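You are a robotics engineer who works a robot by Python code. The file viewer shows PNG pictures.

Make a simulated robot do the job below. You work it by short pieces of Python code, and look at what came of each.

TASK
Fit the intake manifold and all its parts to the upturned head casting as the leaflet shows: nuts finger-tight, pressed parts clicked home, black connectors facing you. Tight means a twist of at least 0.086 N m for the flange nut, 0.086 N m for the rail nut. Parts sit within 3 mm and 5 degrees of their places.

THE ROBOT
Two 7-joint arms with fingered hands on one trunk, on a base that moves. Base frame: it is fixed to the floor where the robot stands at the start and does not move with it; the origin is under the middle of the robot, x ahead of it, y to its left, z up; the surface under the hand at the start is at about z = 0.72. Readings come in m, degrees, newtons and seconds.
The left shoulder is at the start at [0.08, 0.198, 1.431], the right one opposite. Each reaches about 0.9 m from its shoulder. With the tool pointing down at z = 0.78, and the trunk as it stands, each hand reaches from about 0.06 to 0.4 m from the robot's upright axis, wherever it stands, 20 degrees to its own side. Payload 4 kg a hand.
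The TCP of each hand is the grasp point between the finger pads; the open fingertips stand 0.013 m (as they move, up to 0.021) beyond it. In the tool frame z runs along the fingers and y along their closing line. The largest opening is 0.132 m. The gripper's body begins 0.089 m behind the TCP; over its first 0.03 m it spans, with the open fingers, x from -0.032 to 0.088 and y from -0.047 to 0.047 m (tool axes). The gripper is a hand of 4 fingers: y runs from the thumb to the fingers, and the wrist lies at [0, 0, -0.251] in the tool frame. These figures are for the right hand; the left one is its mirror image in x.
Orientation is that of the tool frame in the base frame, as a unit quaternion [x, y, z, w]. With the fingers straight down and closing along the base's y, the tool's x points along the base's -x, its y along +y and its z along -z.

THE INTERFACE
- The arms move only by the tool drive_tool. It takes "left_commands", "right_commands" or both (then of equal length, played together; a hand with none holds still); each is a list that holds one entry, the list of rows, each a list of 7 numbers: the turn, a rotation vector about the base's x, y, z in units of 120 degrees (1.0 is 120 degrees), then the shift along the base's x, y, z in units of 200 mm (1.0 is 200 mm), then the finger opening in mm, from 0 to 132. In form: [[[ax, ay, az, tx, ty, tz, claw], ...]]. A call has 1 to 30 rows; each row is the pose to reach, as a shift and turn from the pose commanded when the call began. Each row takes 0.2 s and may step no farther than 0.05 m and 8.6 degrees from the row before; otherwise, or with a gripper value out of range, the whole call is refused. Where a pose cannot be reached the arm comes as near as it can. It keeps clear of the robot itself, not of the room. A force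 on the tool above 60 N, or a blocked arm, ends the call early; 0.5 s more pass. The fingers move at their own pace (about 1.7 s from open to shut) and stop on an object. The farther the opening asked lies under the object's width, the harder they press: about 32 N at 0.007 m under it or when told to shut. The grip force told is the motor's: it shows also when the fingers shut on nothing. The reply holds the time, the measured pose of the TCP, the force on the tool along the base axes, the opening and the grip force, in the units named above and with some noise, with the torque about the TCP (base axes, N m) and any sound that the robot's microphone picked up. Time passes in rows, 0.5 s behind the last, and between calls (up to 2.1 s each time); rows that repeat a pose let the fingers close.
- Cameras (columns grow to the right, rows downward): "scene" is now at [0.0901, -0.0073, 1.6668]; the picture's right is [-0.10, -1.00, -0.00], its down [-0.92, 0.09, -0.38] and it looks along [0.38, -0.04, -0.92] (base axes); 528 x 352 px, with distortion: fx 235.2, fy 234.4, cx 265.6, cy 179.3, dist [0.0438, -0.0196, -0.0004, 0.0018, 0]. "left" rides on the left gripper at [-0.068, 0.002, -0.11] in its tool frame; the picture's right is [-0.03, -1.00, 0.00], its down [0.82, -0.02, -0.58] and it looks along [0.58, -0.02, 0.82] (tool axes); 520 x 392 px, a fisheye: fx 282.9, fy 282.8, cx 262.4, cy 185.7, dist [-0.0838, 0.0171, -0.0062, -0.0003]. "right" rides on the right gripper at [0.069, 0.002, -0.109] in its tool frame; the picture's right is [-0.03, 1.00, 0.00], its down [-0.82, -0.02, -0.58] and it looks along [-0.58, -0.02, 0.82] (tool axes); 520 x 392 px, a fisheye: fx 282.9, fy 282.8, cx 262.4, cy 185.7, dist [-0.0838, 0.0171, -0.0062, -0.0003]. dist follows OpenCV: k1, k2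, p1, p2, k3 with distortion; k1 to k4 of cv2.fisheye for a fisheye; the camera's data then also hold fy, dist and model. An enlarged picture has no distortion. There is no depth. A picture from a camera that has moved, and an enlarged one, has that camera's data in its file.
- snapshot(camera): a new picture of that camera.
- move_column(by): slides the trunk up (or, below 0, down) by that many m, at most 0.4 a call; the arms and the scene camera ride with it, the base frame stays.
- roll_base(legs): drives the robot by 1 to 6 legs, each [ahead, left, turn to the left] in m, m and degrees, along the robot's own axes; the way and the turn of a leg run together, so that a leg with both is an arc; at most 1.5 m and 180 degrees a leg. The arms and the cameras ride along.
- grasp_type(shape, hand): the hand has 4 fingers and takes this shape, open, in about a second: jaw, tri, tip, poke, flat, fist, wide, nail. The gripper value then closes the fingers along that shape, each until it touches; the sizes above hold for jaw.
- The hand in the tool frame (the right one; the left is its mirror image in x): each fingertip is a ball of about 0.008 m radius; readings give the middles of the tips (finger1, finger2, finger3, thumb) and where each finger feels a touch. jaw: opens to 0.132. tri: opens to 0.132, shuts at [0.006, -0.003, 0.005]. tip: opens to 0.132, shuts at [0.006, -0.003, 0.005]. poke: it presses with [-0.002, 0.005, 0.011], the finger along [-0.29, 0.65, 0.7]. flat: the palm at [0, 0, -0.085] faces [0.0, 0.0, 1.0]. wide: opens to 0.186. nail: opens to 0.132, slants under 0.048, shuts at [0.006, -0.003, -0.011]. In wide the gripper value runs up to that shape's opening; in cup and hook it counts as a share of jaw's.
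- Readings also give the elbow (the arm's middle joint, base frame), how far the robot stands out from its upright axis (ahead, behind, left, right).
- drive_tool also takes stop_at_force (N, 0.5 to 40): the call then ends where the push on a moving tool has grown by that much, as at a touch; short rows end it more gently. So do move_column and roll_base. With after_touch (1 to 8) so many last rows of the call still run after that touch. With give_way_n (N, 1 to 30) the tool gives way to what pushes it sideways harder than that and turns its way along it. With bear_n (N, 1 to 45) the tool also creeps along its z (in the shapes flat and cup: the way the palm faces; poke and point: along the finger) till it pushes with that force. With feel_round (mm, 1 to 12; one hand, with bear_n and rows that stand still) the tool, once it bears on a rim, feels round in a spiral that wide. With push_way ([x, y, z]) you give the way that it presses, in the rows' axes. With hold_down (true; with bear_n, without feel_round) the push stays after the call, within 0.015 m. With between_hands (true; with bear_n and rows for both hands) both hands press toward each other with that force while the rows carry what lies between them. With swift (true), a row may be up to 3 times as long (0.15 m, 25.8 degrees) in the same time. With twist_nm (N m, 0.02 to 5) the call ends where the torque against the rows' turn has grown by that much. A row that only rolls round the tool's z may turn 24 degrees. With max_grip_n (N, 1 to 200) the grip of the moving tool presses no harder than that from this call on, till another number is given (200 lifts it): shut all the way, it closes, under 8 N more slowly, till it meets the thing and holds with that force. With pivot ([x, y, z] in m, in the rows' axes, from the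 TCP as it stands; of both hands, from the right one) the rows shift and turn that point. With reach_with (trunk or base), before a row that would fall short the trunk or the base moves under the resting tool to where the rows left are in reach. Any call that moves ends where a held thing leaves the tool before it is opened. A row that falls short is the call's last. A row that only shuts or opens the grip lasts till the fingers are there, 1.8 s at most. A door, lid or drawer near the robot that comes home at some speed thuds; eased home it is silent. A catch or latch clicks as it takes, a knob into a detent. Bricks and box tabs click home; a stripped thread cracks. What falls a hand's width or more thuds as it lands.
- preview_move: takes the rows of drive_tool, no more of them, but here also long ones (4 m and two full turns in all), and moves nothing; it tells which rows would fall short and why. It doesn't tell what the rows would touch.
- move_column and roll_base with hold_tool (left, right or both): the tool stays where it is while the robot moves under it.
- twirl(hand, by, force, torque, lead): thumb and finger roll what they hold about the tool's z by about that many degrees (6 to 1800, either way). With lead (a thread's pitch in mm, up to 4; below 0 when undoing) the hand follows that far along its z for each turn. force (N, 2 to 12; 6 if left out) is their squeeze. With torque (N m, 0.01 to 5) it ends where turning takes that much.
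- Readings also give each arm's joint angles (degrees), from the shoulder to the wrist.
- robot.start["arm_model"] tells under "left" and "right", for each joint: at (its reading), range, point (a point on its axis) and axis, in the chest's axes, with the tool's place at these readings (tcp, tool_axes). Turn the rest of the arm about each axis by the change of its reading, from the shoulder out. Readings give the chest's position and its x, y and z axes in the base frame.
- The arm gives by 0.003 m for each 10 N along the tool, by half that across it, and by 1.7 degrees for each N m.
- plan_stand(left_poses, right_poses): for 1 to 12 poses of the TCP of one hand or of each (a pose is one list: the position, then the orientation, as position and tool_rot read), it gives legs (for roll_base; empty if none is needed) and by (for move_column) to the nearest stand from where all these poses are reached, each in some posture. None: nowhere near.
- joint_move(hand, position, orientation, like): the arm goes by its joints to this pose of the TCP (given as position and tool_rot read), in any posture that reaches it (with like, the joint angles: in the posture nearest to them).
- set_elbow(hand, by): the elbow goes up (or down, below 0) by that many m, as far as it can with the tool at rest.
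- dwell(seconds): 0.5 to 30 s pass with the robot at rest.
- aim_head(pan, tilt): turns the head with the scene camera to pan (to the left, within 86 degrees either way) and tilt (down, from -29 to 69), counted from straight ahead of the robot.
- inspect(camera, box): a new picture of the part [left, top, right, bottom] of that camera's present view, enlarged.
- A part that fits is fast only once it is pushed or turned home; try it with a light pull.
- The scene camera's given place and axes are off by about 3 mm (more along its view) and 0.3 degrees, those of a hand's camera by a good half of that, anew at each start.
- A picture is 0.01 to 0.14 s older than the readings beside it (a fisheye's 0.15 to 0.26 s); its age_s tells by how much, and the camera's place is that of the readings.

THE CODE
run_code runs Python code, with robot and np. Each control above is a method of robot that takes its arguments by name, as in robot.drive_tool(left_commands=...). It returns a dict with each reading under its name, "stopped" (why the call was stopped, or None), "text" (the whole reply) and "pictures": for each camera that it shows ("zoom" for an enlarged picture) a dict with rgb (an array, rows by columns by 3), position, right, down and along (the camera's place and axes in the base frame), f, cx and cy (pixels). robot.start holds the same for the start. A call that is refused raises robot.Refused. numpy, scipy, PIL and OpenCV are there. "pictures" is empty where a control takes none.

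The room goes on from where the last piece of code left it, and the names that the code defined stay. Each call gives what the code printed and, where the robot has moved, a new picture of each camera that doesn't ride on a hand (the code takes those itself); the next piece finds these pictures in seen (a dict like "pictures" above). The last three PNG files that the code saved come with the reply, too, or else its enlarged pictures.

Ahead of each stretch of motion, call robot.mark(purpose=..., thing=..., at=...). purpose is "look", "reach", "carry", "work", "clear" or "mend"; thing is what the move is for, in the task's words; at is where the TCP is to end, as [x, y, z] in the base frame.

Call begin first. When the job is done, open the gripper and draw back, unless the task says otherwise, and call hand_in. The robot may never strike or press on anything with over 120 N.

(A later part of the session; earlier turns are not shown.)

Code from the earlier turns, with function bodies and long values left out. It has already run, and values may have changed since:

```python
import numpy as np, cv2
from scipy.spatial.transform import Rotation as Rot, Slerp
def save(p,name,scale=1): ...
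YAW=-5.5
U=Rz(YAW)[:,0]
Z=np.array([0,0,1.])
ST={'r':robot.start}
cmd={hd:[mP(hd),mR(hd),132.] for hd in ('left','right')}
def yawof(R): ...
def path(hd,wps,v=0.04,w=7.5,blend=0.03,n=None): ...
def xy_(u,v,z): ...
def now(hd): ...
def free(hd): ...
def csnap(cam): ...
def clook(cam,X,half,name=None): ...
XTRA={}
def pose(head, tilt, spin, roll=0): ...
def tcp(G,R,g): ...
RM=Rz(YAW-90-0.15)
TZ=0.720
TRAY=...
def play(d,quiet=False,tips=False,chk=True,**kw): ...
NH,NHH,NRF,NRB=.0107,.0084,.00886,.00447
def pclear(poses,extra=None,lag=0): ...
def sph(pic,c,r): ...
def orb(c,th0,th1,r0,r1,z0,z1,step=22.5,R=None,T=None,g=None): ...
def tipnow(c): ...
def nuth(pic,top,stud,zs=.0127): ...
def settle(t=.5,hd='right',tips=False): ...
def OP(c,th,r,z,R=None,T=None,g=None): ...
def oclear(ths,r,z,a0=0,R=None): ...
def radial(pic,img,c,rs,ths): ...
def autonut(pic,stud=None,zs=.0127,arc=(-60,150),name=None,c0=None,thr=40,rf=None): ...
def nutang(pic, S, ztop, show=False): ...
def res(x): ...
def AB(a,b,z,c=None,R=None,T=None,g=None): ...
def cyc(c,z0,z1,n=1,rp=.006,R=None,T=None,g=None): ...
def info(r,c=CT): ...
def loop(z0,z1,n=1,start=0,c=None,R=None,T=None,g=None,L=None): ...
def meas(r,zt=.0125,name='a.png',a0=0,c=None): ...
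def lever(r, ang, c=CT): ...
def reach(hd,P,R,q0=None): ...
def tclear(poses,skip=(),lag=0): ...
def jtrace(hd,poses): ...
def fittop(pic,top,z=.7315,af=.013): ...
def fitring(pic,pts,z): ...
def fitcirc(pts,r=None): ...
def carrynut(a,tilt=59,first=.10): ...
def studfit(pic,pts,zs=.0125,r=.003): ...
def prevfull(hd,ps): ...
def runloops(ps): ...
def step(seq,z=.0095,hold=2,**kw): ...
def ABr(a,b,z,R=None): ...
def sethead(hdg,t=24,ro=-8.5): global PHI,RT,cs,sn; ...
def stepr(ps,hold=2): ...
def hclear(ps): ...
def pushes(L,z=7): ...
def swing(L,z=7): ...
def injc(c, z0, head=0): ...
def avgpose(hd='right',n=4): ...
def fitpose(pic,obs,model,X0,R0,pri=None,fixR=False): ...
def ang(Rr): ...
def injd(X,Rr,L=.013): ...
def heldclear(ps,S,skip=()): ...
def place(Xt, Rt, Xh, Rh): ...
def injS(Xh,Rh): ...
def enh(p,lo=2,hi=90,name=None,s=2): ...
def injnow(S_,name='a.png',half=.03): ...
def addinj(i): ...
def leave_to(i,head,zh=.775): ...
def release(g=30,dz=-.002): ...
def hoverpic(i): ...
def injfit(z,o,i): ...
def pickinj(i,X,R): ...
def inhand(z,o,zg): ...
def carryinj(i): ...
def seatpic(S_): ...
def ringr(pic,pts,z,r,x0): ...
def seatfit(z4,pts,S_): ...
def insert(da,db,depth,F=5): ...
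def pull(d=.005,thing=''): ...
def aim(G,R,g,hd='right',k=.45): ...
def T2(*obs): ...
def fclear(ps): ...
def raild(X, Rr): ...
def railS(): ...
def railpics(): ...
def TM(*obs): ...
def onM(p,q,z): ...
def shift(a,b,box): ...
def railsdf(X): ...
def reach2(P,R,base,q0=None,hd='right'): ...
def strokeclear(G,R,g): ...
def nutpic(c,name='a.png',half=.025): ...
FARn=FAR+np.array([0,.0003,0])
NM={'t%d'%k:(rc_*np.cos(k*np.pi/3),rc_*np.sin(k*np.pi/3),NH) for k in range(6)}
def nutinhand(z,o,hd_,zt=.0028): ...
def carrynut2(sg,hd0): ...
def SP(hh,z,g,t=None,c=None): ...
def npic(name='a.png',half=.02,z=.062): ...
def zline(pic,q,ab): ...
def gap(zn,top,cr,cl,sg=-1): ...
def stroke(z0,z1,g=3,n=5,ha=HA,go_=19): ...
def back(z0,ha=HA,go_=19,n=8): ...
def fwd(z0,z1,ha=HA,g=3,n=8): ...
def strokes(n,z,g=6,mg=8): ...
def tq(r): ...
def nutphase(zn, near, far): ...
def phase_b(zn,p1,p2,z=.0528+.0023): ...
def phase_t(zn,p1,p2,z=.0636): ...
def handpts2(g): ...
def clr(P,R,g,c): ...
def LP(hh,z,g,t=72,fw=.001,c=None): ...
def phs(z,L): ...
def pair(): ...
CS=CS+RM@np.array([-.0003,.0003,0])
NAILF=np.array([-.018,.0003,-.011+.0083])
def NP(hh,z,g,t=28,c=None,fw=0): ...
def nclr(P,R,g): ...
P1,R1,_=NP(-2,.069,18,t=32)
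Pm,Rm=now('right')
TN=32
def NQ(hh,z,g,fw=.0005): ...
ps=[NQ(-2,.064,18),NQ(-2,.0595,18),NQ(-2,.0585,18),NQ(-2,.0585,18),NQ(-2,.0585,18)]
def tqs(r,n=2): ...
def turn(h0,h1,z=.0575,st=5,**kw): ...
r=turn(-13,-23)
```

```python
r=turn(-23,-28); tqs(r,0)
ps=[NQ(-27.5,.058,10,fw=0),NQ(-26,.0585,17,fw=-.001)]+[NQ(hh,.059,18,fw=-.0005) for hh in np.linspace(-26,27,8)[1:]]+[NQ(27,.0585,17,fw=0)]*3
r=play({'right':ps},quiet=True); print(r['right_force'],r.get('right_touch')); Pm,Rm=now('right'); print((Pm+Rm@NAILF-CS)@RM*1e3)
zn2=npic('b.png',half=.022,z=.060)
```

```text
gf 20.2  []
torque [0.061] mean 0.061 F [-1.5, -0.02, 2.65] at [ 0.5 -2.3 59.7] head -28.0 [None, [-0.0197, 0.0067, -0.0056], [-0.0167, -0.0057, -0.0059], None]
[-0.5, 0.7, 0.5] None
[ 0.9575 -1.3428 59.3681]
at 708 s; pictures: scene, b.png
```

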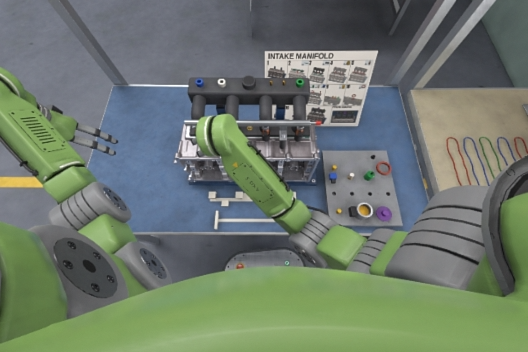

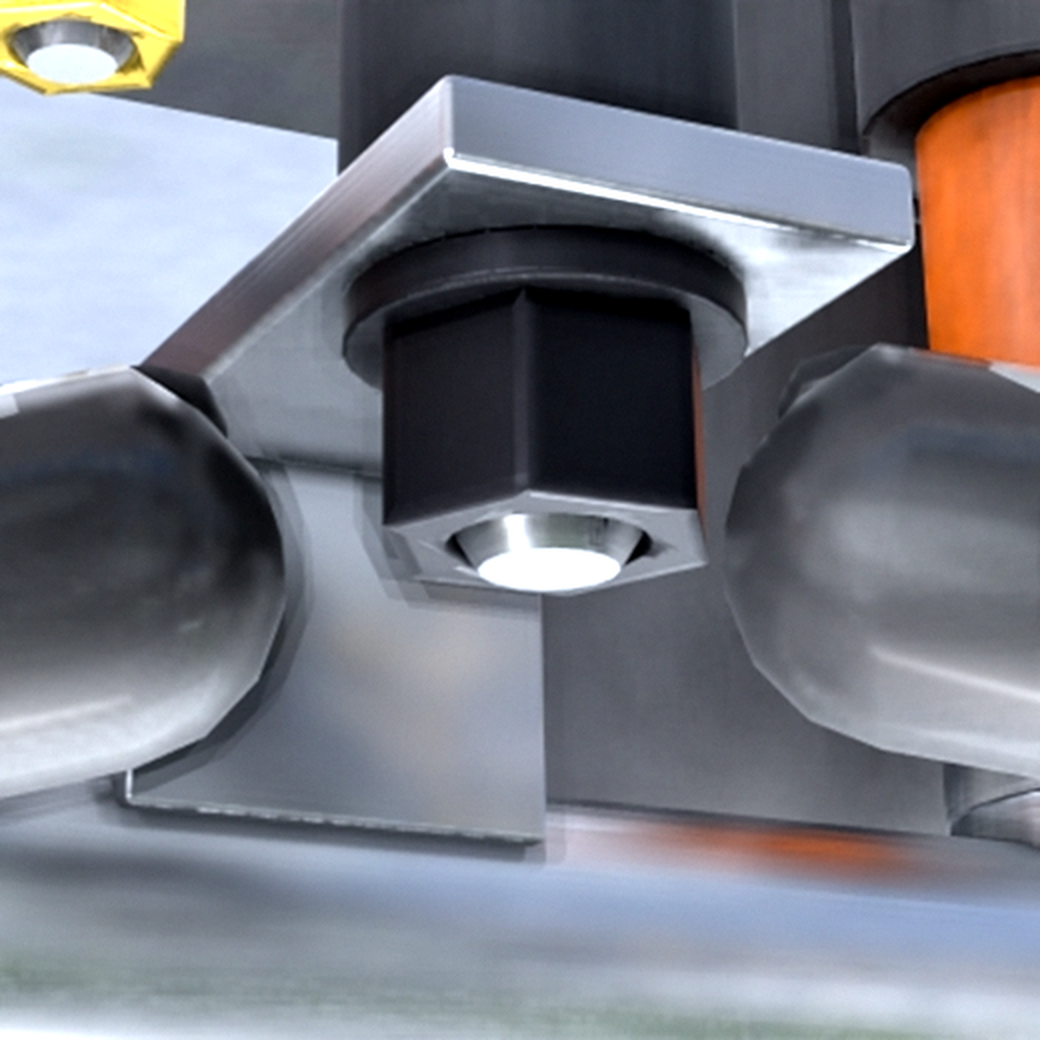

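```python
import inspect as _i
robot.mark(purpose='work',thing='left rail nut',at=NQ(0,.0575,0)[0].tolist())
def NQ(hh,z,g,fw=.0005):
    P,R,g=NP(hh,z,g,t=TN,fw=fw); return (P+R[:,1]*DY,R,g)
DY=.0008
r=play({'right':[NQ(27,.0583,17),NQ(27,.0583,8),NQ(27,.058,2)]+[NQ(27,.0575,0)]*3},quiet=True,max_grip_n=22)
print(r['right_gripper_force'],r.get('right_opening'),[k for k in r if 'right' in k])
tqs(r,1)
r=turn(27,15); tqs(r,2)
zn=npic()
```

```text
22.3 0.007 ['right_position', 'right_tool_rot', 'right_force', 'right_mean force', 'right_moment', 'right_opening', 'right_gripper_force', 'right_shape', 'right_fingertips', 'right_touch', 'right_joint angles', 'right_elbow', "right joints allow a turn about the tool's z of"]
torque [0.023 0.05 ] mean 0.036 F [-0.75, -0.19, 3.46] at [-1.  -1.9 59.3] head 27.0 [None, [-0.0205, 0.0069, -0.0056], [-0.0176, -0.0059, -0.006], None]
gf 21.9  []
torque [0.113 0.063 0.055] mean 0.077 F [-1.1, -1.16, 3.81] at [-0.1 -1.5 60.2] head 14.9 [None, [-0.0204, 0.0073, -0.0051], [-0.0168, -0.0055, -0.0061], None]
at 723 s; pictures: scene, a.png
```

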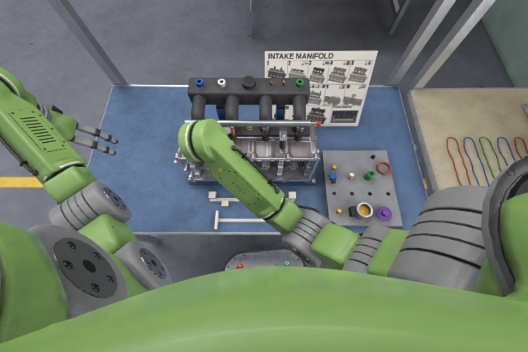

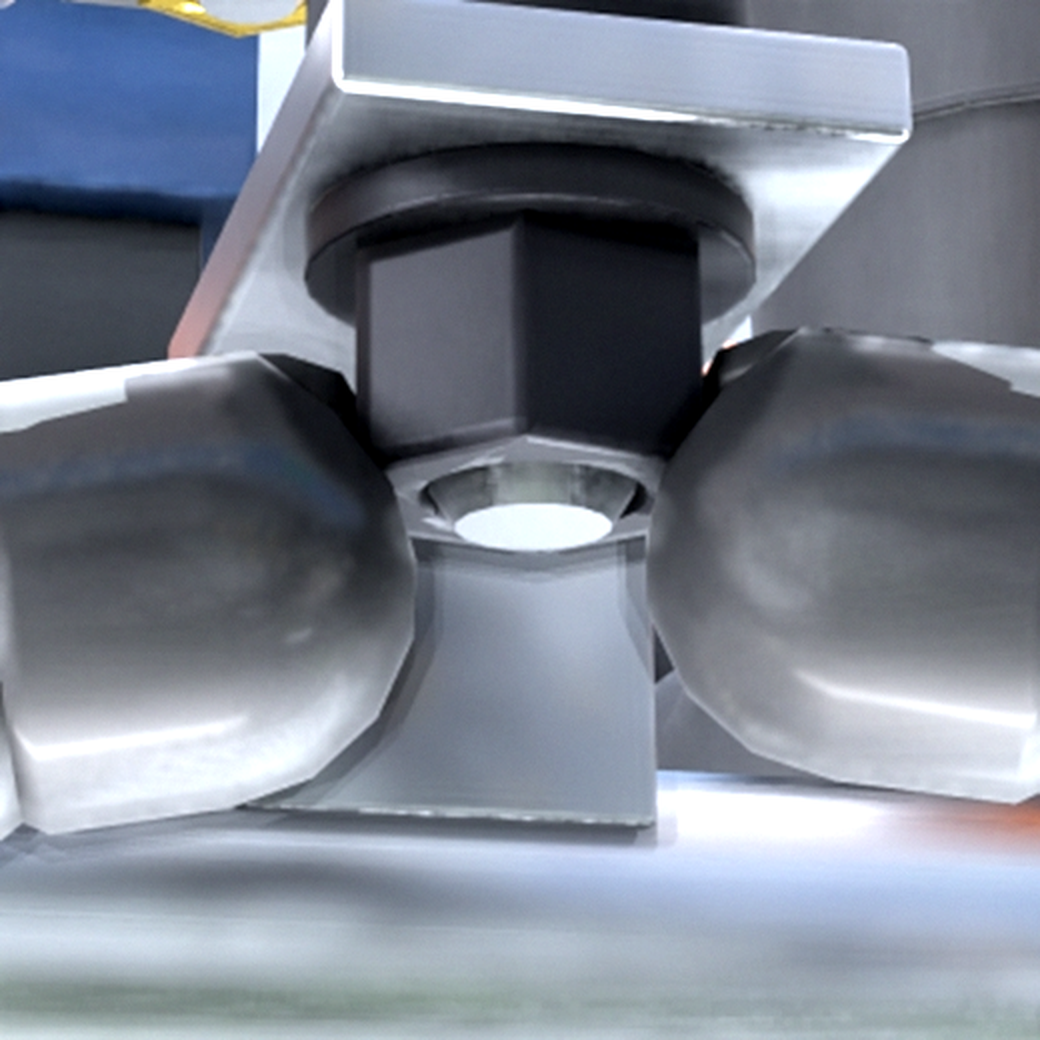

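```python
r=turn(15,5); tqs(r,3)
zn=npic()
```

```text
gf 21.6  []
torque [0.15  0.123 0.094 0.117] mean 0.121 F [-2.79, 0.21, 3.94] at [-0.1 -2.3 59.3] head 5.2 [None, [-0.0206, 0.0065, -0.0049], [-0.0147, -0.0058, -0.0057], None]
at 729 s; pictures: scene, a.png
```

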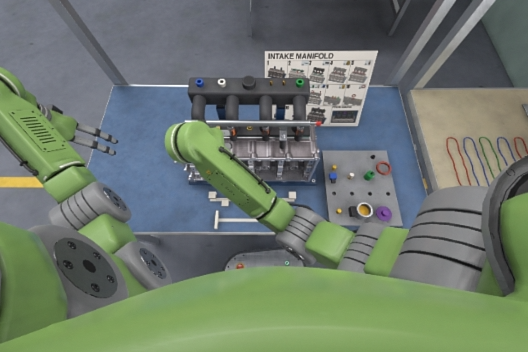

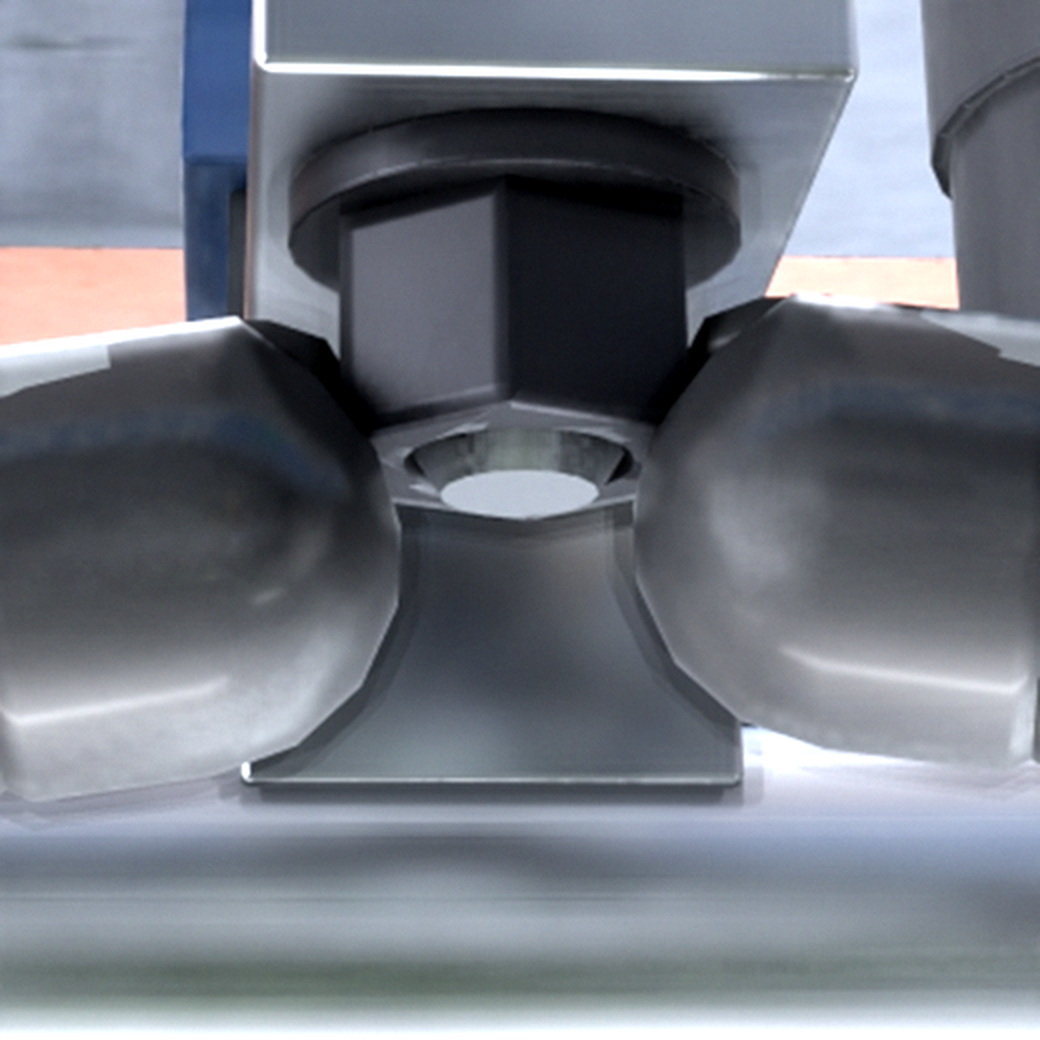

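```python
r=turn(5,-5); tqs(r,3)
zn=npic()
```

```text
gf 22.3  []
torque [0.185 0.166 0.144 0.131] mean 0.157 F [-2.69, -1.05, 4.04] at [ 0.3 -1.8 62.1] head -4.7 [None, [-0.0201, 0.0068, -0.0047], [-0.015, -0.0076, -0.0058], None]
at 734 s; pictures: scene, a.png
```

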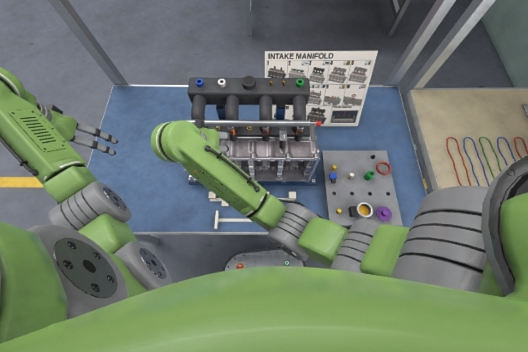

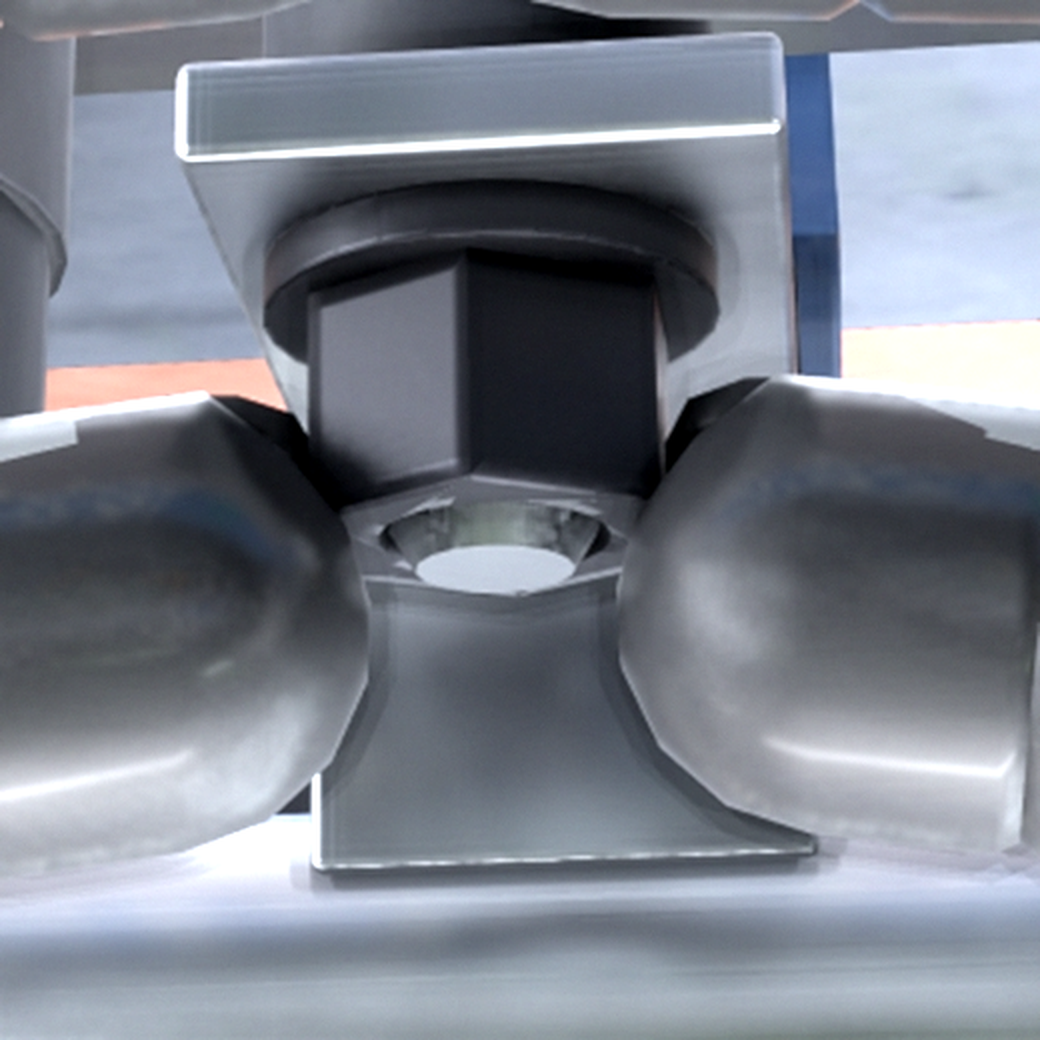

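```python
TRAY.pop('bnut1',None)
N2=xy_(.545,-.5435,.7205)
Rn=pose(-83,0,0)
P0,R0,_=NQ(-5,.0575,17)
pre=[NQ(-5,.0578,17),NQ(-5,.060,18),NQ(-4,.072,18)]
hov=tcp(N2+Z*.075,Rn,FARn)
sv=list(cmd['right']); cmd['right']=[pre[-1][0],pre[-1][1],18]
wps=[(pre[-1][0]+Z*.035-U*.02,pose(-3,28,0),18),(xy_(.44,-.10,1.075),pose(0,24,-10),18),(xy_(.455,-.29,1.05),pose(0,22,-25),18),(xy_(.50,-.46,.92),pose(0,12,-60),18),(hov,Rn,18)]
ps=path('right',wps,v=.045,blend=.04); cmd['right']=sv
allp=pre+ps
print(len(allp),pclear(allp[2:],XTRA),min(fclear(allp[4:])),tclear(allp))
J=jtrace('right',allp); print(np.round(J[::3]))
print(prevfull('right',allp))
```

```text
22 (3.4, (0, 'rail', 0)) 73.6 (33.5, 0, 'casting')
[[-51.   9.  25.  84. 108. 125.  98.   0.]
 [-51.   9.  29.  87. 103. 136.  87.   0.]
 [-39.  -9.  46.  99.  93. 157.  63.   0.]
 [-17. -22.  51. 110. 100. 159.  52.   0.]
 [ 10. -19.  41. 114. 116. 155.  49.   0.]
 [ 26.  -6.  27. 102. 131. 140.  67.   0.]
 [ 32.  12.  14.  78. 141. 122.  91.   0.]
 [ 34.  33.   2.  50. 148. 102. 113.   0.]]
every row is in reach
right fingertips at the last pose, as now bent (base frame): [[0.492, -0.556, 0.816], [0.501, -0.592, 0.812], [0.477, -0.593, 0.812], [0.481, -0.557, 0.815]]
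at 736 s; pictures: scene
```

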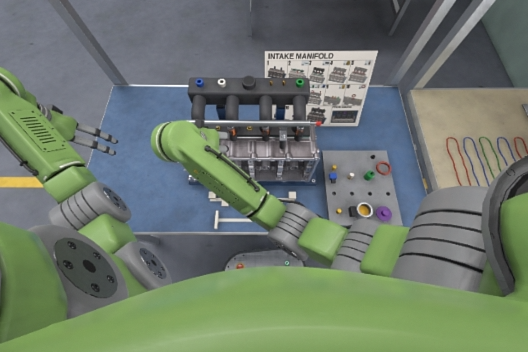

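```python
robot.mark(purpose='clear',thing='left rail nut',at=pre[-1][0].tolist())
r=play({'right':[NQ(-5,.0575,17)]+pre[:2]},quiet=True); print(r['right_force'],r['right_opening'])
robot.mark(purpose='reach',thing='second rail nut',at=hov.tolist())
r=play({'right':allp[2:]+[allp[-1]]})
r=robot.grasp_type(shape='tip',hand='right'); ST['r']=r; cmd['right'][2]=132
z=clook('right',N2+Z*.008,.03); enh(z,.5,90,'a.png'); s_=csnap('right'); save(s_,'b.png',2)
```

```text
[0.2, -0.3, -0.1] 0.0167
R t744.7 [ 0.4888 -0.5771  0.7982] uv [ 0.5418 -0.5276] yaw -88.4 tilt [ 0.  -0.2] F [0.0, -0.4, 0.0] M [-0.01, -0.01, -0.01] op 0.0167 gf 0.0
   | stops so far: 1
at 746 s; pictures: scene, a.png, b.png
```

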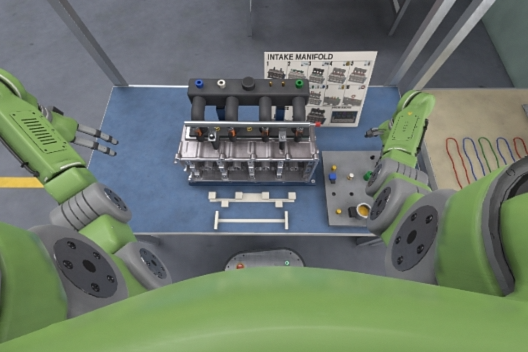

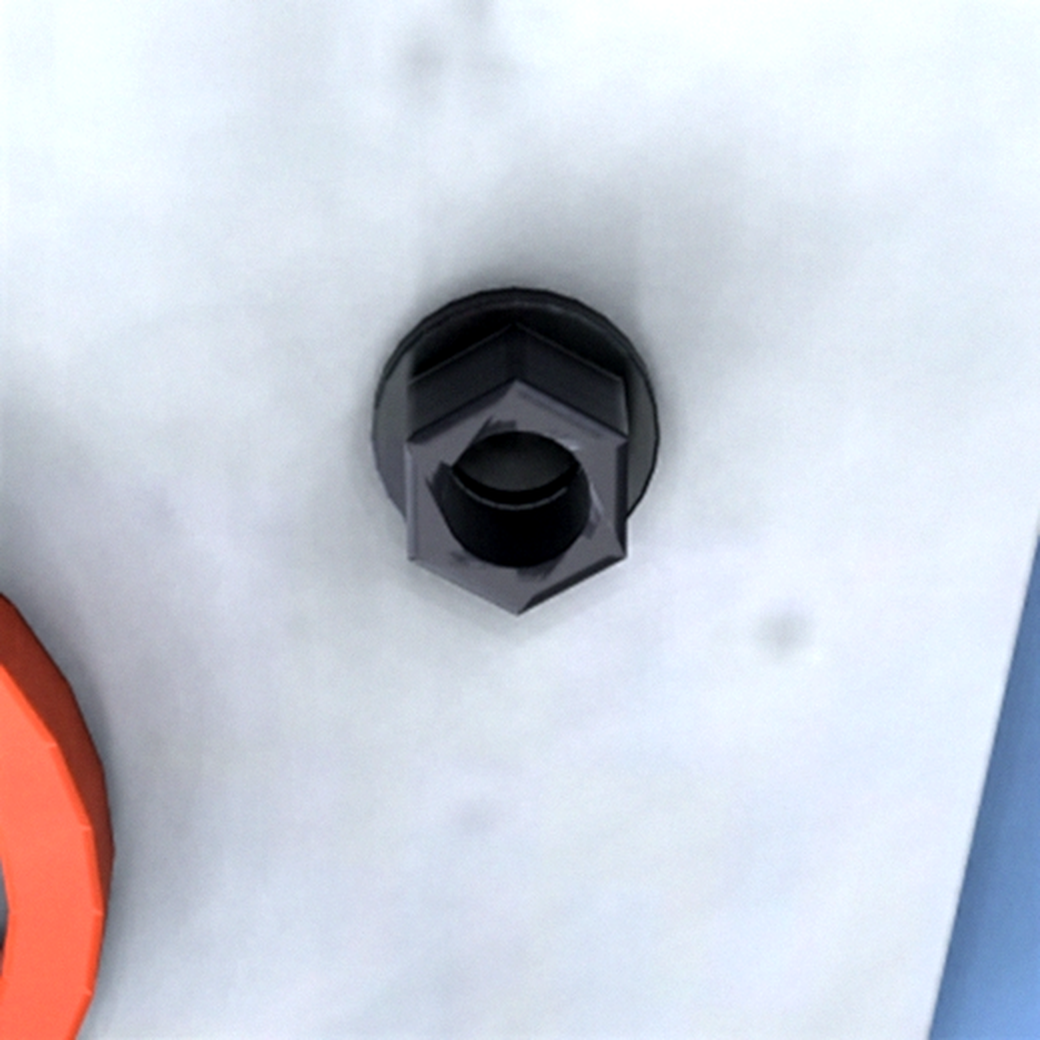

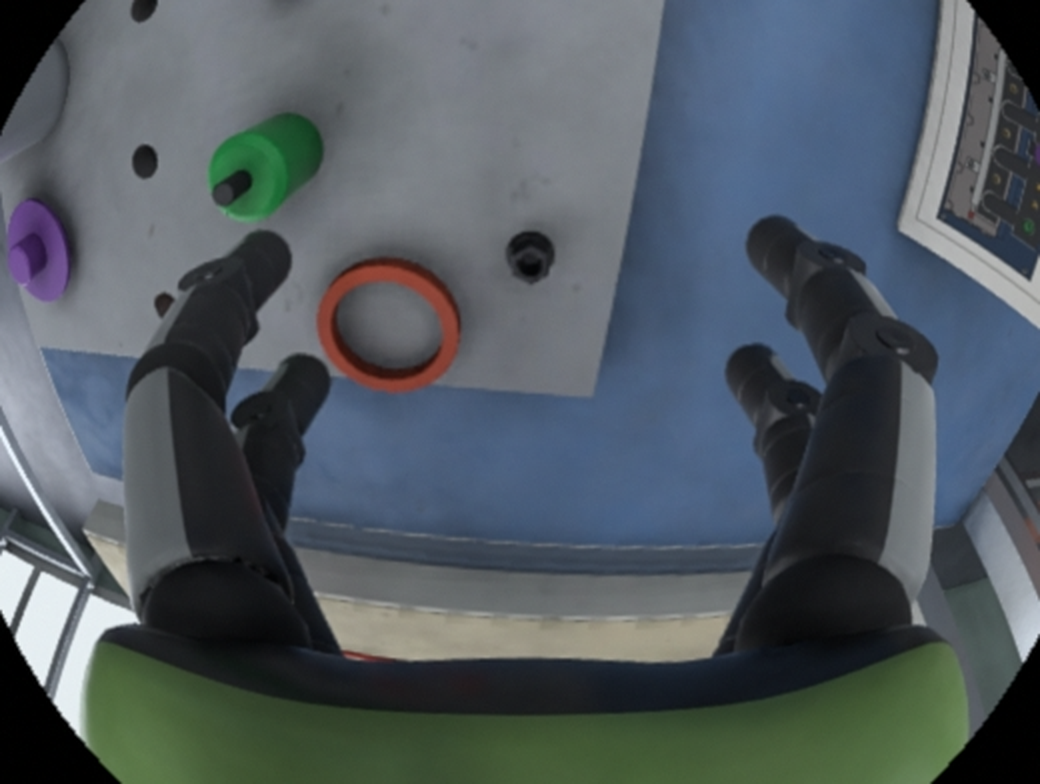

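```python
c2,a2=fittop(z,[(515,380),(627,436),(627,556),(518,613),(410,558),(408,440)])
print(cmd['right'][0]-now('right')[0], np.degrees(Rot.from_matrix(cmd['right'][1]@now('right')[1].T).as_rotvec()))
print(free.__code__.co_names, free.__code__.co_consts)
print(NM if len(str(NM))<1500 else type(NM), NH)
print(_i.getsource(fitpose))
zT2=clook('right',xy_(.4535,-.505,.745),.035); enh(zT2,.5,99,'a.png')
zT3=clook('right',xy_(.492,-.5765,.725),.04); enh(zT3,.5,99,'b.png')
```

```text
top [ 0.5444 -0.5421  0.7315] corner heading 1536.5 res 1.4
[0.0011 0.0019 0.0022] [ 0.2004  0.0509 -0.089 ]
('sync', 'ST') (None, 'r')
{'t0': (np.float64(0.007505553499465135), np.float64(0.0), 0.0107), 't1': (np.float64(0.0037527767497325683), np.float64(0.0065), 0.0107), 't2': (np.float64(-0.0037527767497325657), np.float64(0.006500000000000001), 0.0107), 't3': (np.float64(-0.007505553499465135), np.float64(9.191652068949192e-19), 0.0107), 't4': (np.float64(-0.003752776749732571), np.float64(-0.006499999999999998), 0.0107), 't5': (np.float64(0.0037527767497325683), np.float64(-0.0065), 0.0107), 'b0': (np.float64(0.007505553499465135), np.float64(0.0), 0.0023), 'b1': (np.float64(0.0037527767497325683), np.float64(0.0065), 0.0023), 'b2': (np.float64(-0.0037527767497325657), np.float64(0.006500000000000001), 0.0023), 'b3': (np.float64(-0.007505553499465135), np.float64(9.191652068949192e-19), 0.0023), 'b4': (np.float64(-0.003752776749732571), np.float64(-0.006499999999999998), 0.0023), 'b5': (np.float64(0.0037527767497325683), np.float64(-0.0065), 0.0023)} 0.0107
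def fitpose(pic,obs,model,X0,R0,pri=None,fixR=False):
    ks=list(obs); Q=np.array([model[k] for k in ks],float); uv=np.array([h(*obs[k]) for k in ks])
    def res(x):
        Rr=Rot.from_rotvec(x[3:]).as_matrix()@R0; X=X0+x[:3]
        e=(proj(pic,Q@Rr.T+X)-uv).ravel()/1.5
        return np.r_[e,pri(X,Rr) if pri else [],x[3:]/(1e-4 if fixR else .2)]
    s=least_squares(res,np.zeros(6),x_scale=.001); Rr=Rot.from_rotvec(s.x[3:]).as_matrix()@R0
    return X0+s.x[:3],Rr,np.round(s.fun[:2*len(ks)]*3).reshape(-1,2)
at 746 s; pictures: a.png, b.png
```

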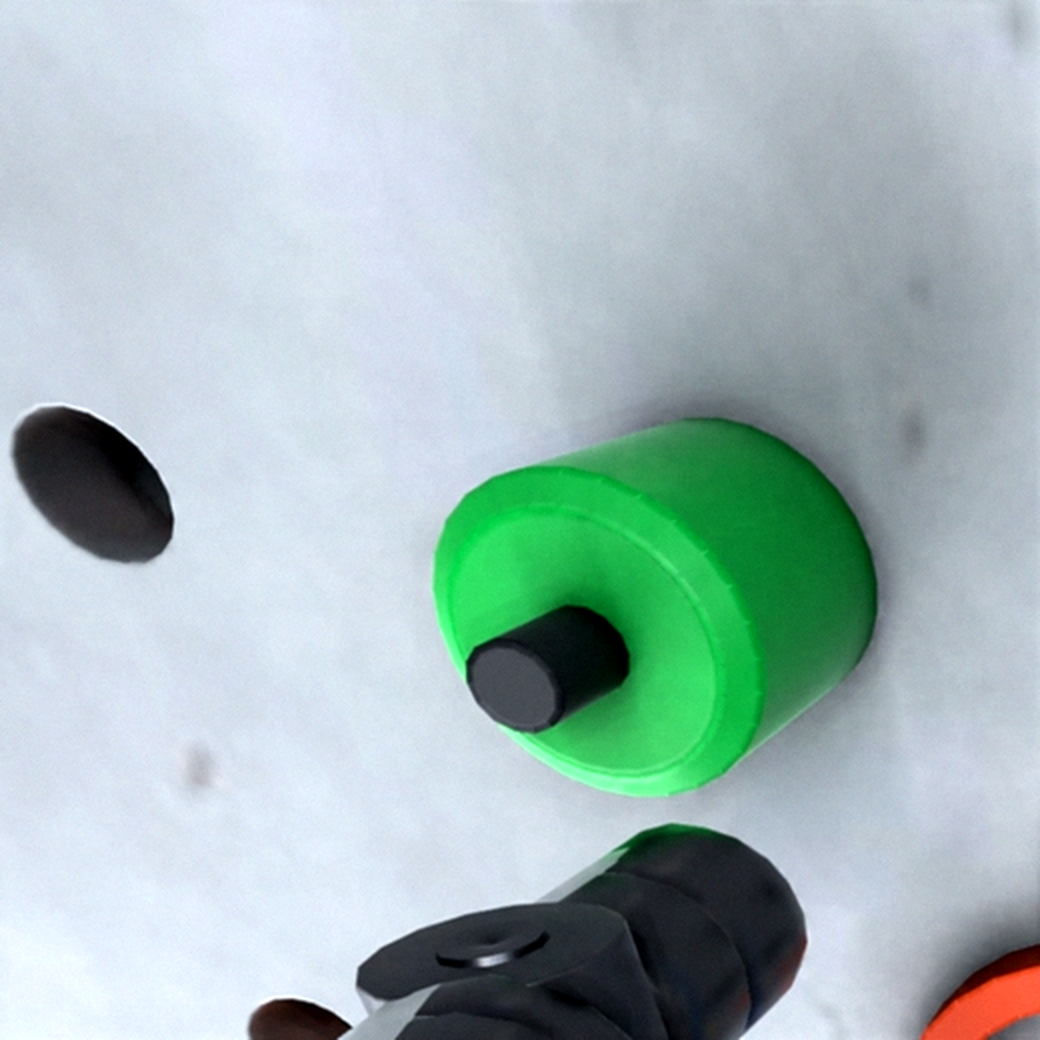

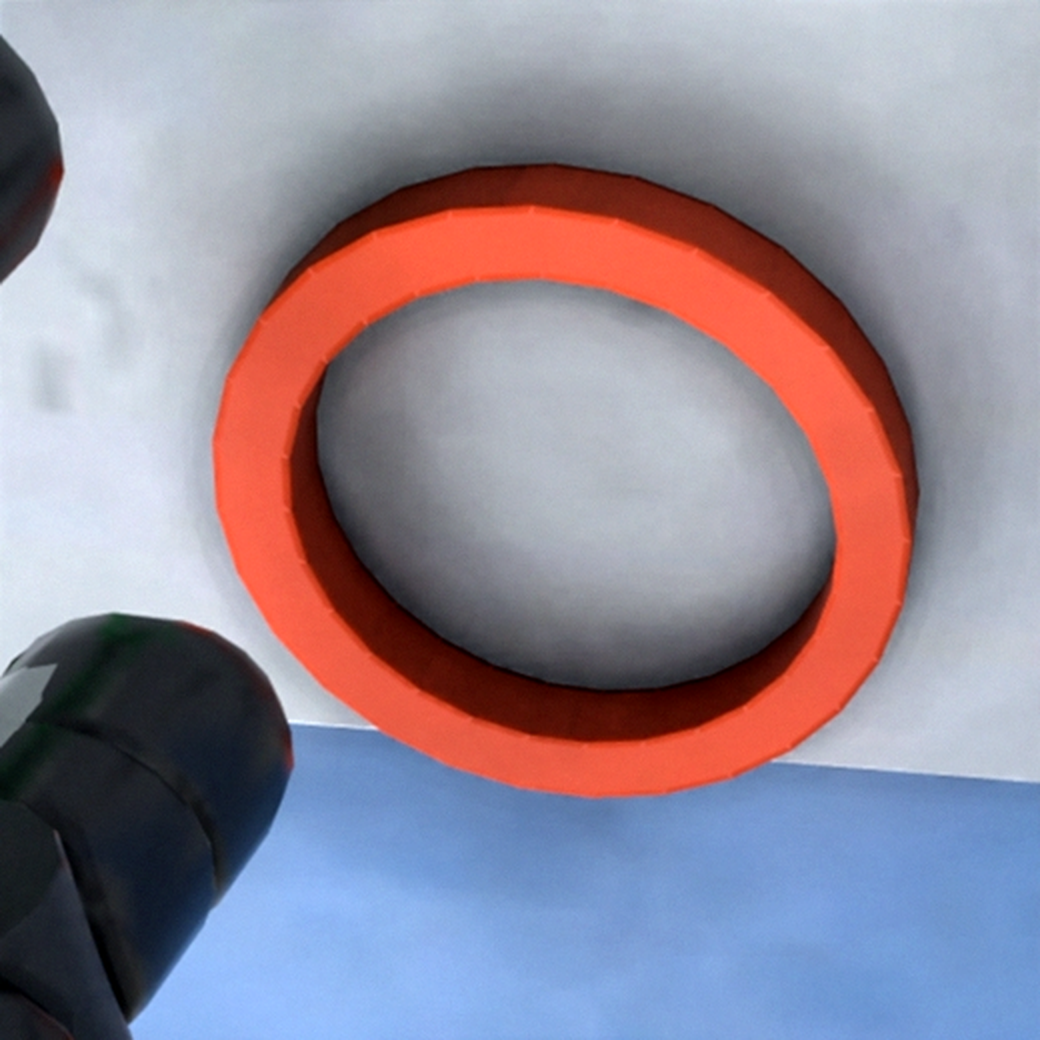

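```python
free('right')
Rn=pose(-83.5,0,0); N2=np.r_[c2[:2],TZ]; print(TZ)
P0=cmd['right'][0]; Pg=tcp(N2+Z*.0104,Rn,FARn)
zs=[.066,.062,.057,.051,.044,.036,.027,.018,.011,.008]
ps=[(Pg+Z*zz+(P0-Pg)*[1,1,0]*max(0,1-(i+1)/4),Rn,max(23,132-16*(i+1))) for i,zz in enumerate(np.array(zs)-.003)]
print(P0-Pg,tclear(ps,skip=('bnut2',),lag=3))
robot.mark(purpose='reach',thing='second rail nut',at=Pg.tolist())
r=play({'right':ps+[ps[-1]]})
z=nutpic(N2+Z*.008)
```

```text
0.72
[-0.0008 -0.0034  0.0629] (7.4, 9, 'tray')
R t748.3 [ 0.4882 -0.573   0.741 ] uv [ 0.5409 -0.5236] yaw -88.8 tilt [-0.1 -0.1] F [-0.2, 0.8, 0.7] M [-0.01, -0.03, 0.0] op 0.0221 gf 0.0
   | stops so far: 1
at 748 s; pictures: scene, a.png
```

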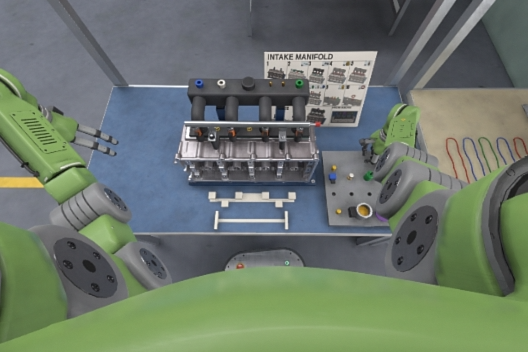

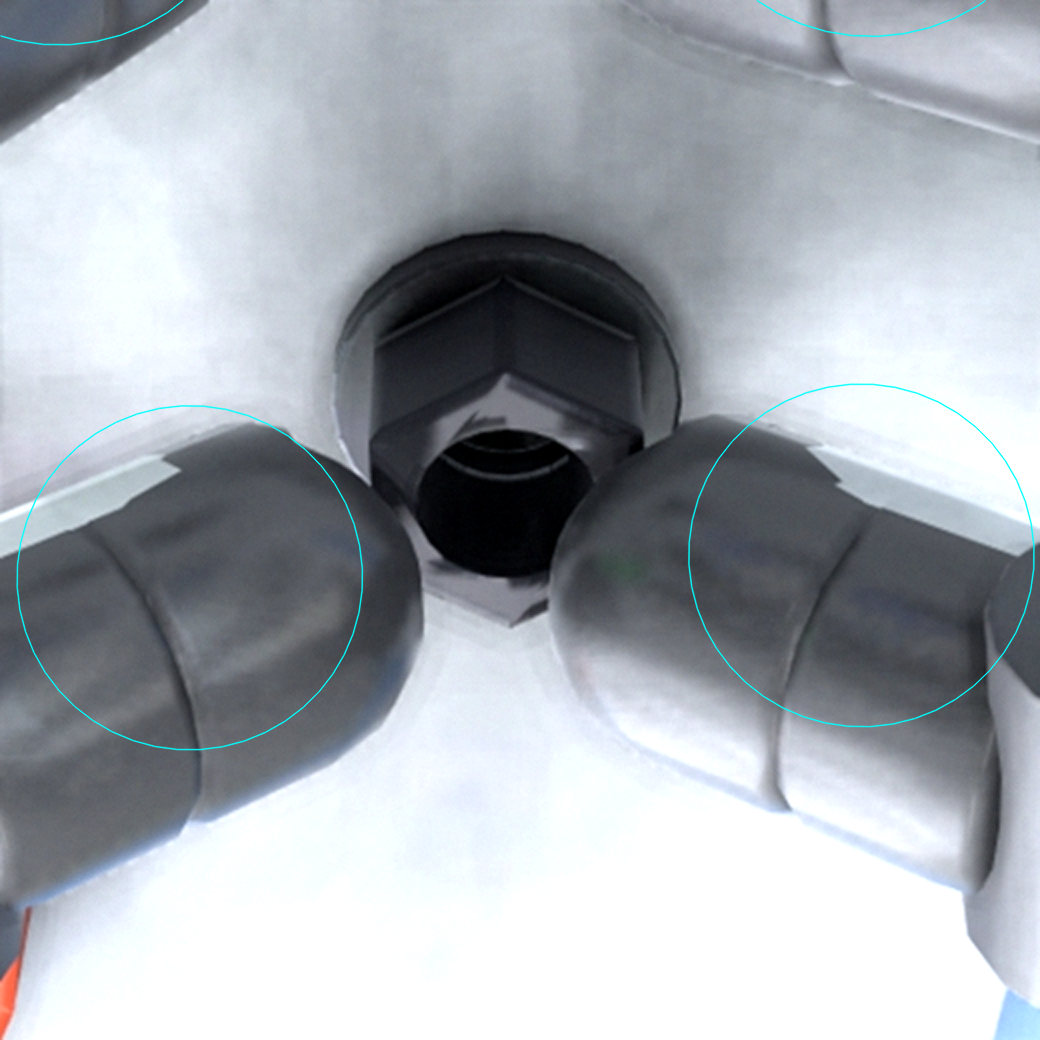

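```python
print(r['right_fingertips'],r['right_shape'],r.get('right_touch'))
z=nutpic(N2+Z*.008); save(csnap('right'),'b.png',2)
```

```text
[[0.0181, 0.0149, 0.0035], [-0.018, 0.0161, 0.0043], [-0.0177, -0.0151, 0.0032], [0.0183, -0.0177, 0.004]] tip None
at 748 s; pictures: a.png, b.png
```

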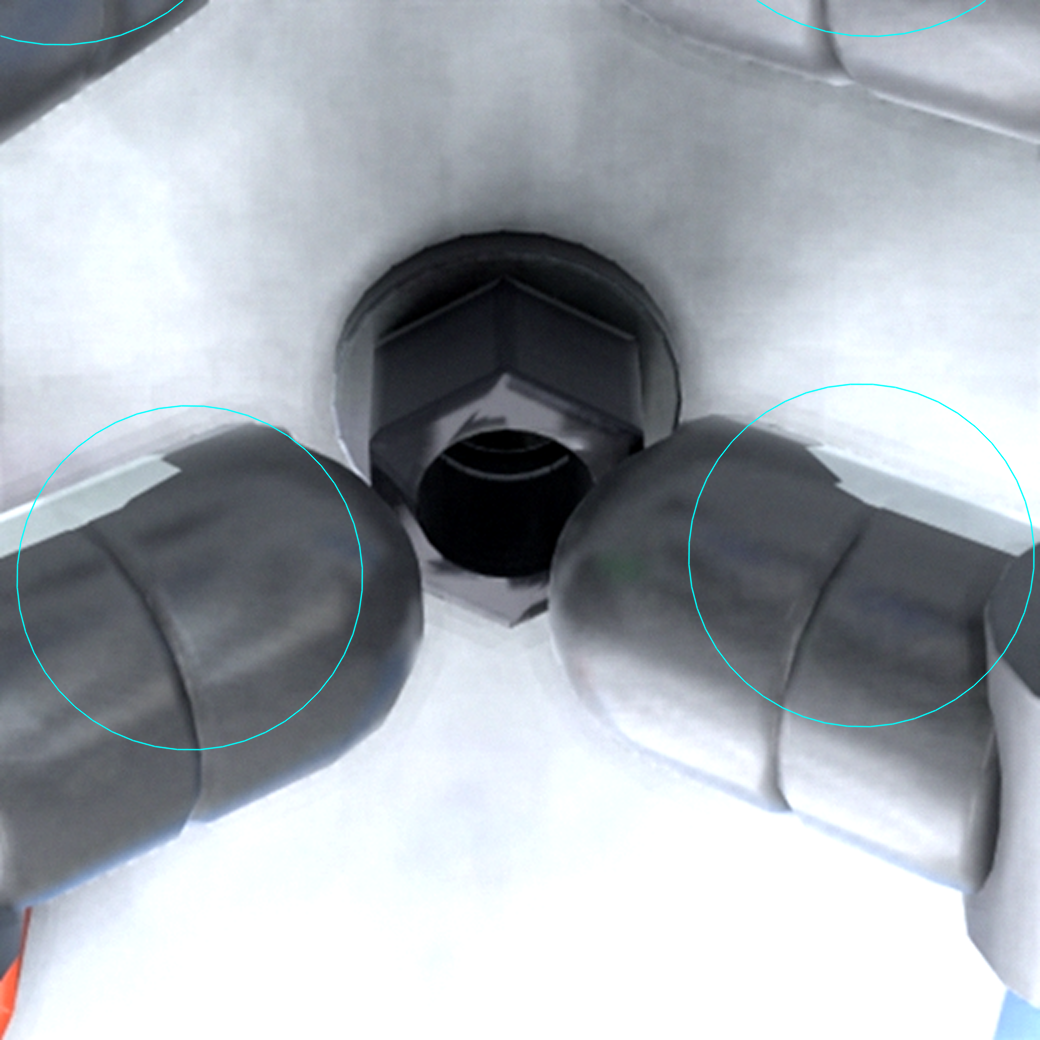

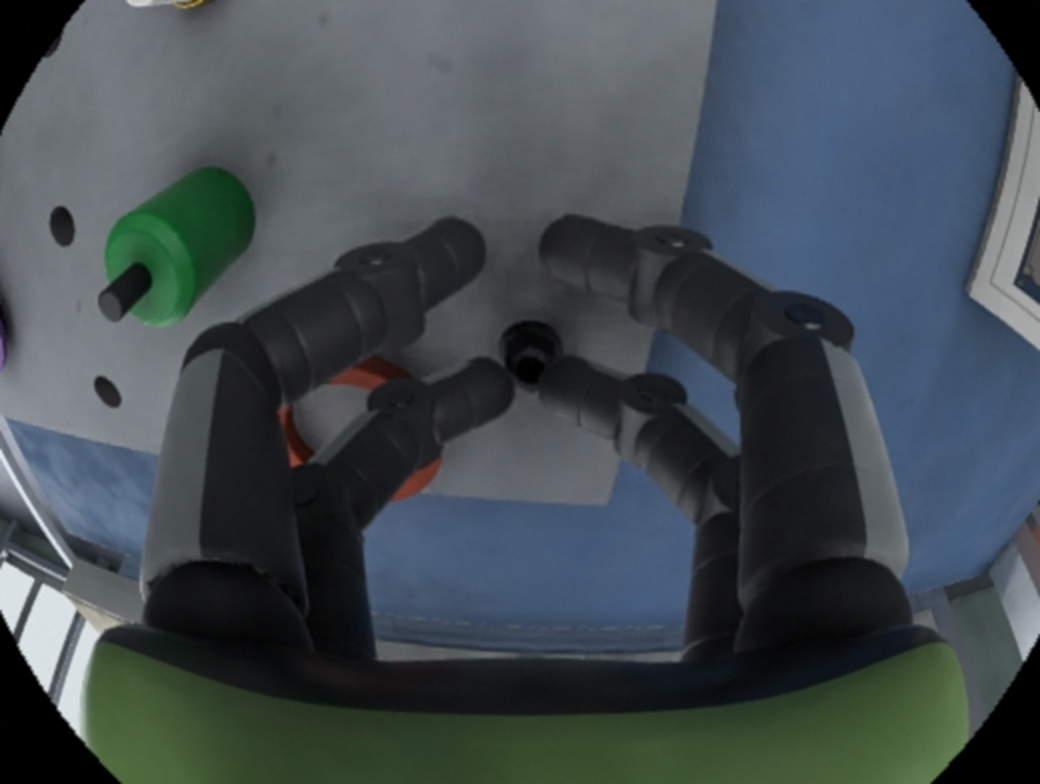

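```python
ps=[(Pg+Z*zz,Rn,23) for zz in (.005,.003,.001,-.001,-.002)]
r=play({'right':ps},stop_at_force=3,tips=True)
z=nutpic(N2+Z*.008)
```

```text
R t750.2 [ 0.4898 -0.5728  0.7355] uv [ 0.5424 -0.5232] yaw -88.9 tilt [-0.2 -0. ] F [0.2, 0.2, -0.4] M [-0.07, -0.01, -0.01] op 0.0238 gf 0.0
   tips [[0.0174, 0.0199, 0.0052], [-0.0175, 0.0195, 0.0054], [-0.0177, -0.0192, 0.0057], [0.0181, -0.0195, 0.0056]]
   | stops so far: 1
at 750 s; pictures: scene, a.png
```

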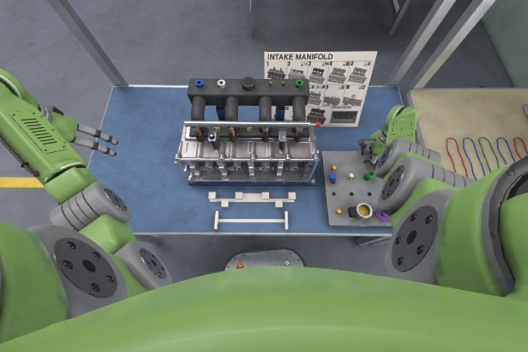

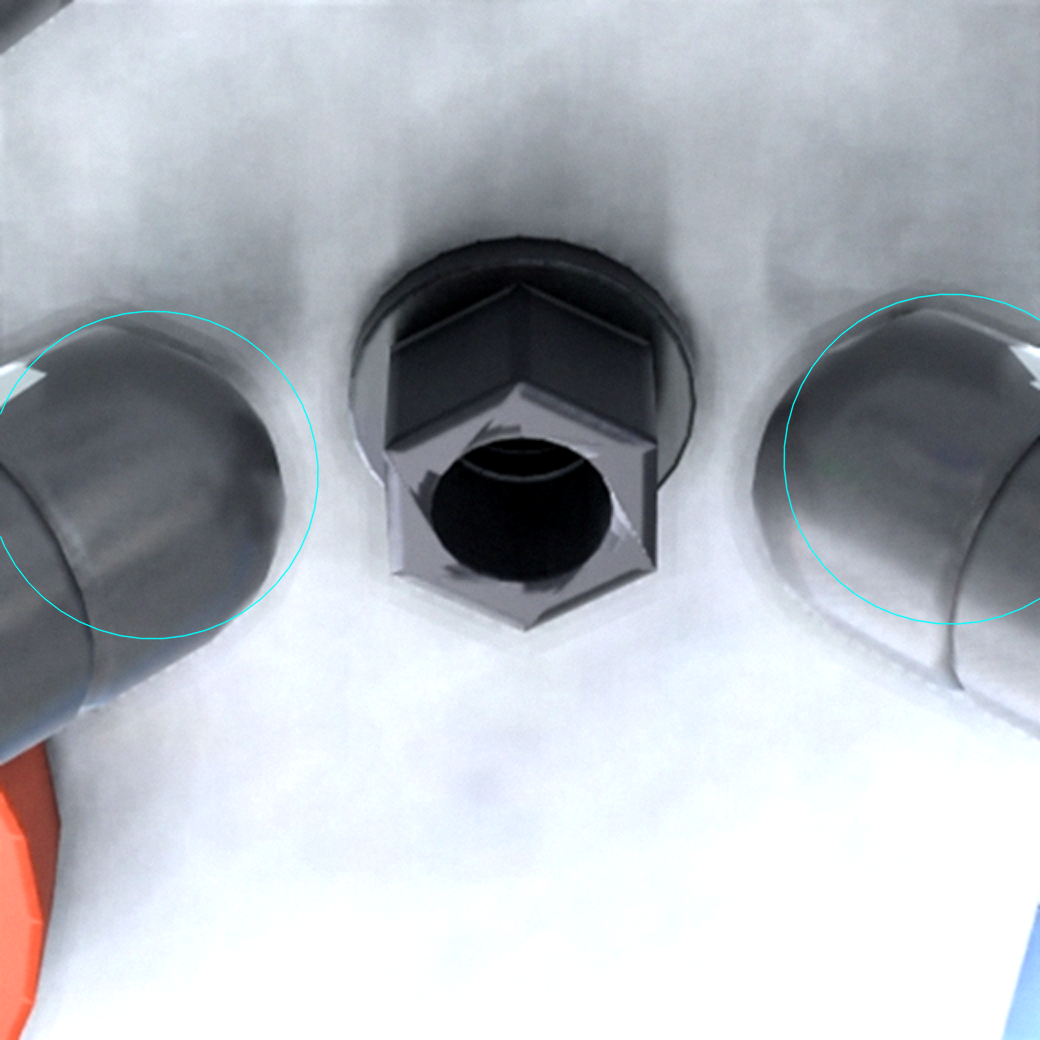

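```python
Pg2=Pg-Rn[:,0]*.0005
ps=[(Pg2+Z*zz,Rn,23) for zz in (-.003,-.004,-.005,-.005)]
r=play({'right':ps},stop_at_force=3,tips=True)
z=nutpic(N2+Z*.008)
```

```text
R t751.2 [ 0.489  -0.5743  0.7356] uv [ 0.5418 -0.5248] yaw -88.9 tilt [-0.2 -0.1] F [0.3, -0.3, 1.6] M [-0.01, 0.01, -0.01] op 0.0238 gf 0.1
   tips [[0.0174, 0.0199, 0.0052], [-0.0175, 0.0195, 0.0054], [-0.0177, -0.0192, 0.0057], [0.0181, -0.0195, 0.0056]]
   | right_touch: [[0.0198, 0.0192, 0.0147], -, [-0.0168, -0.0186, 0.0138], -] | stops so far: 1 | stopped in row 3 (right hand): the force on the tool changed by as much as was asked; the commanded pose now lies on the row's line, as far along as the tool got
at 751 s; pictures: scene, a.png
```

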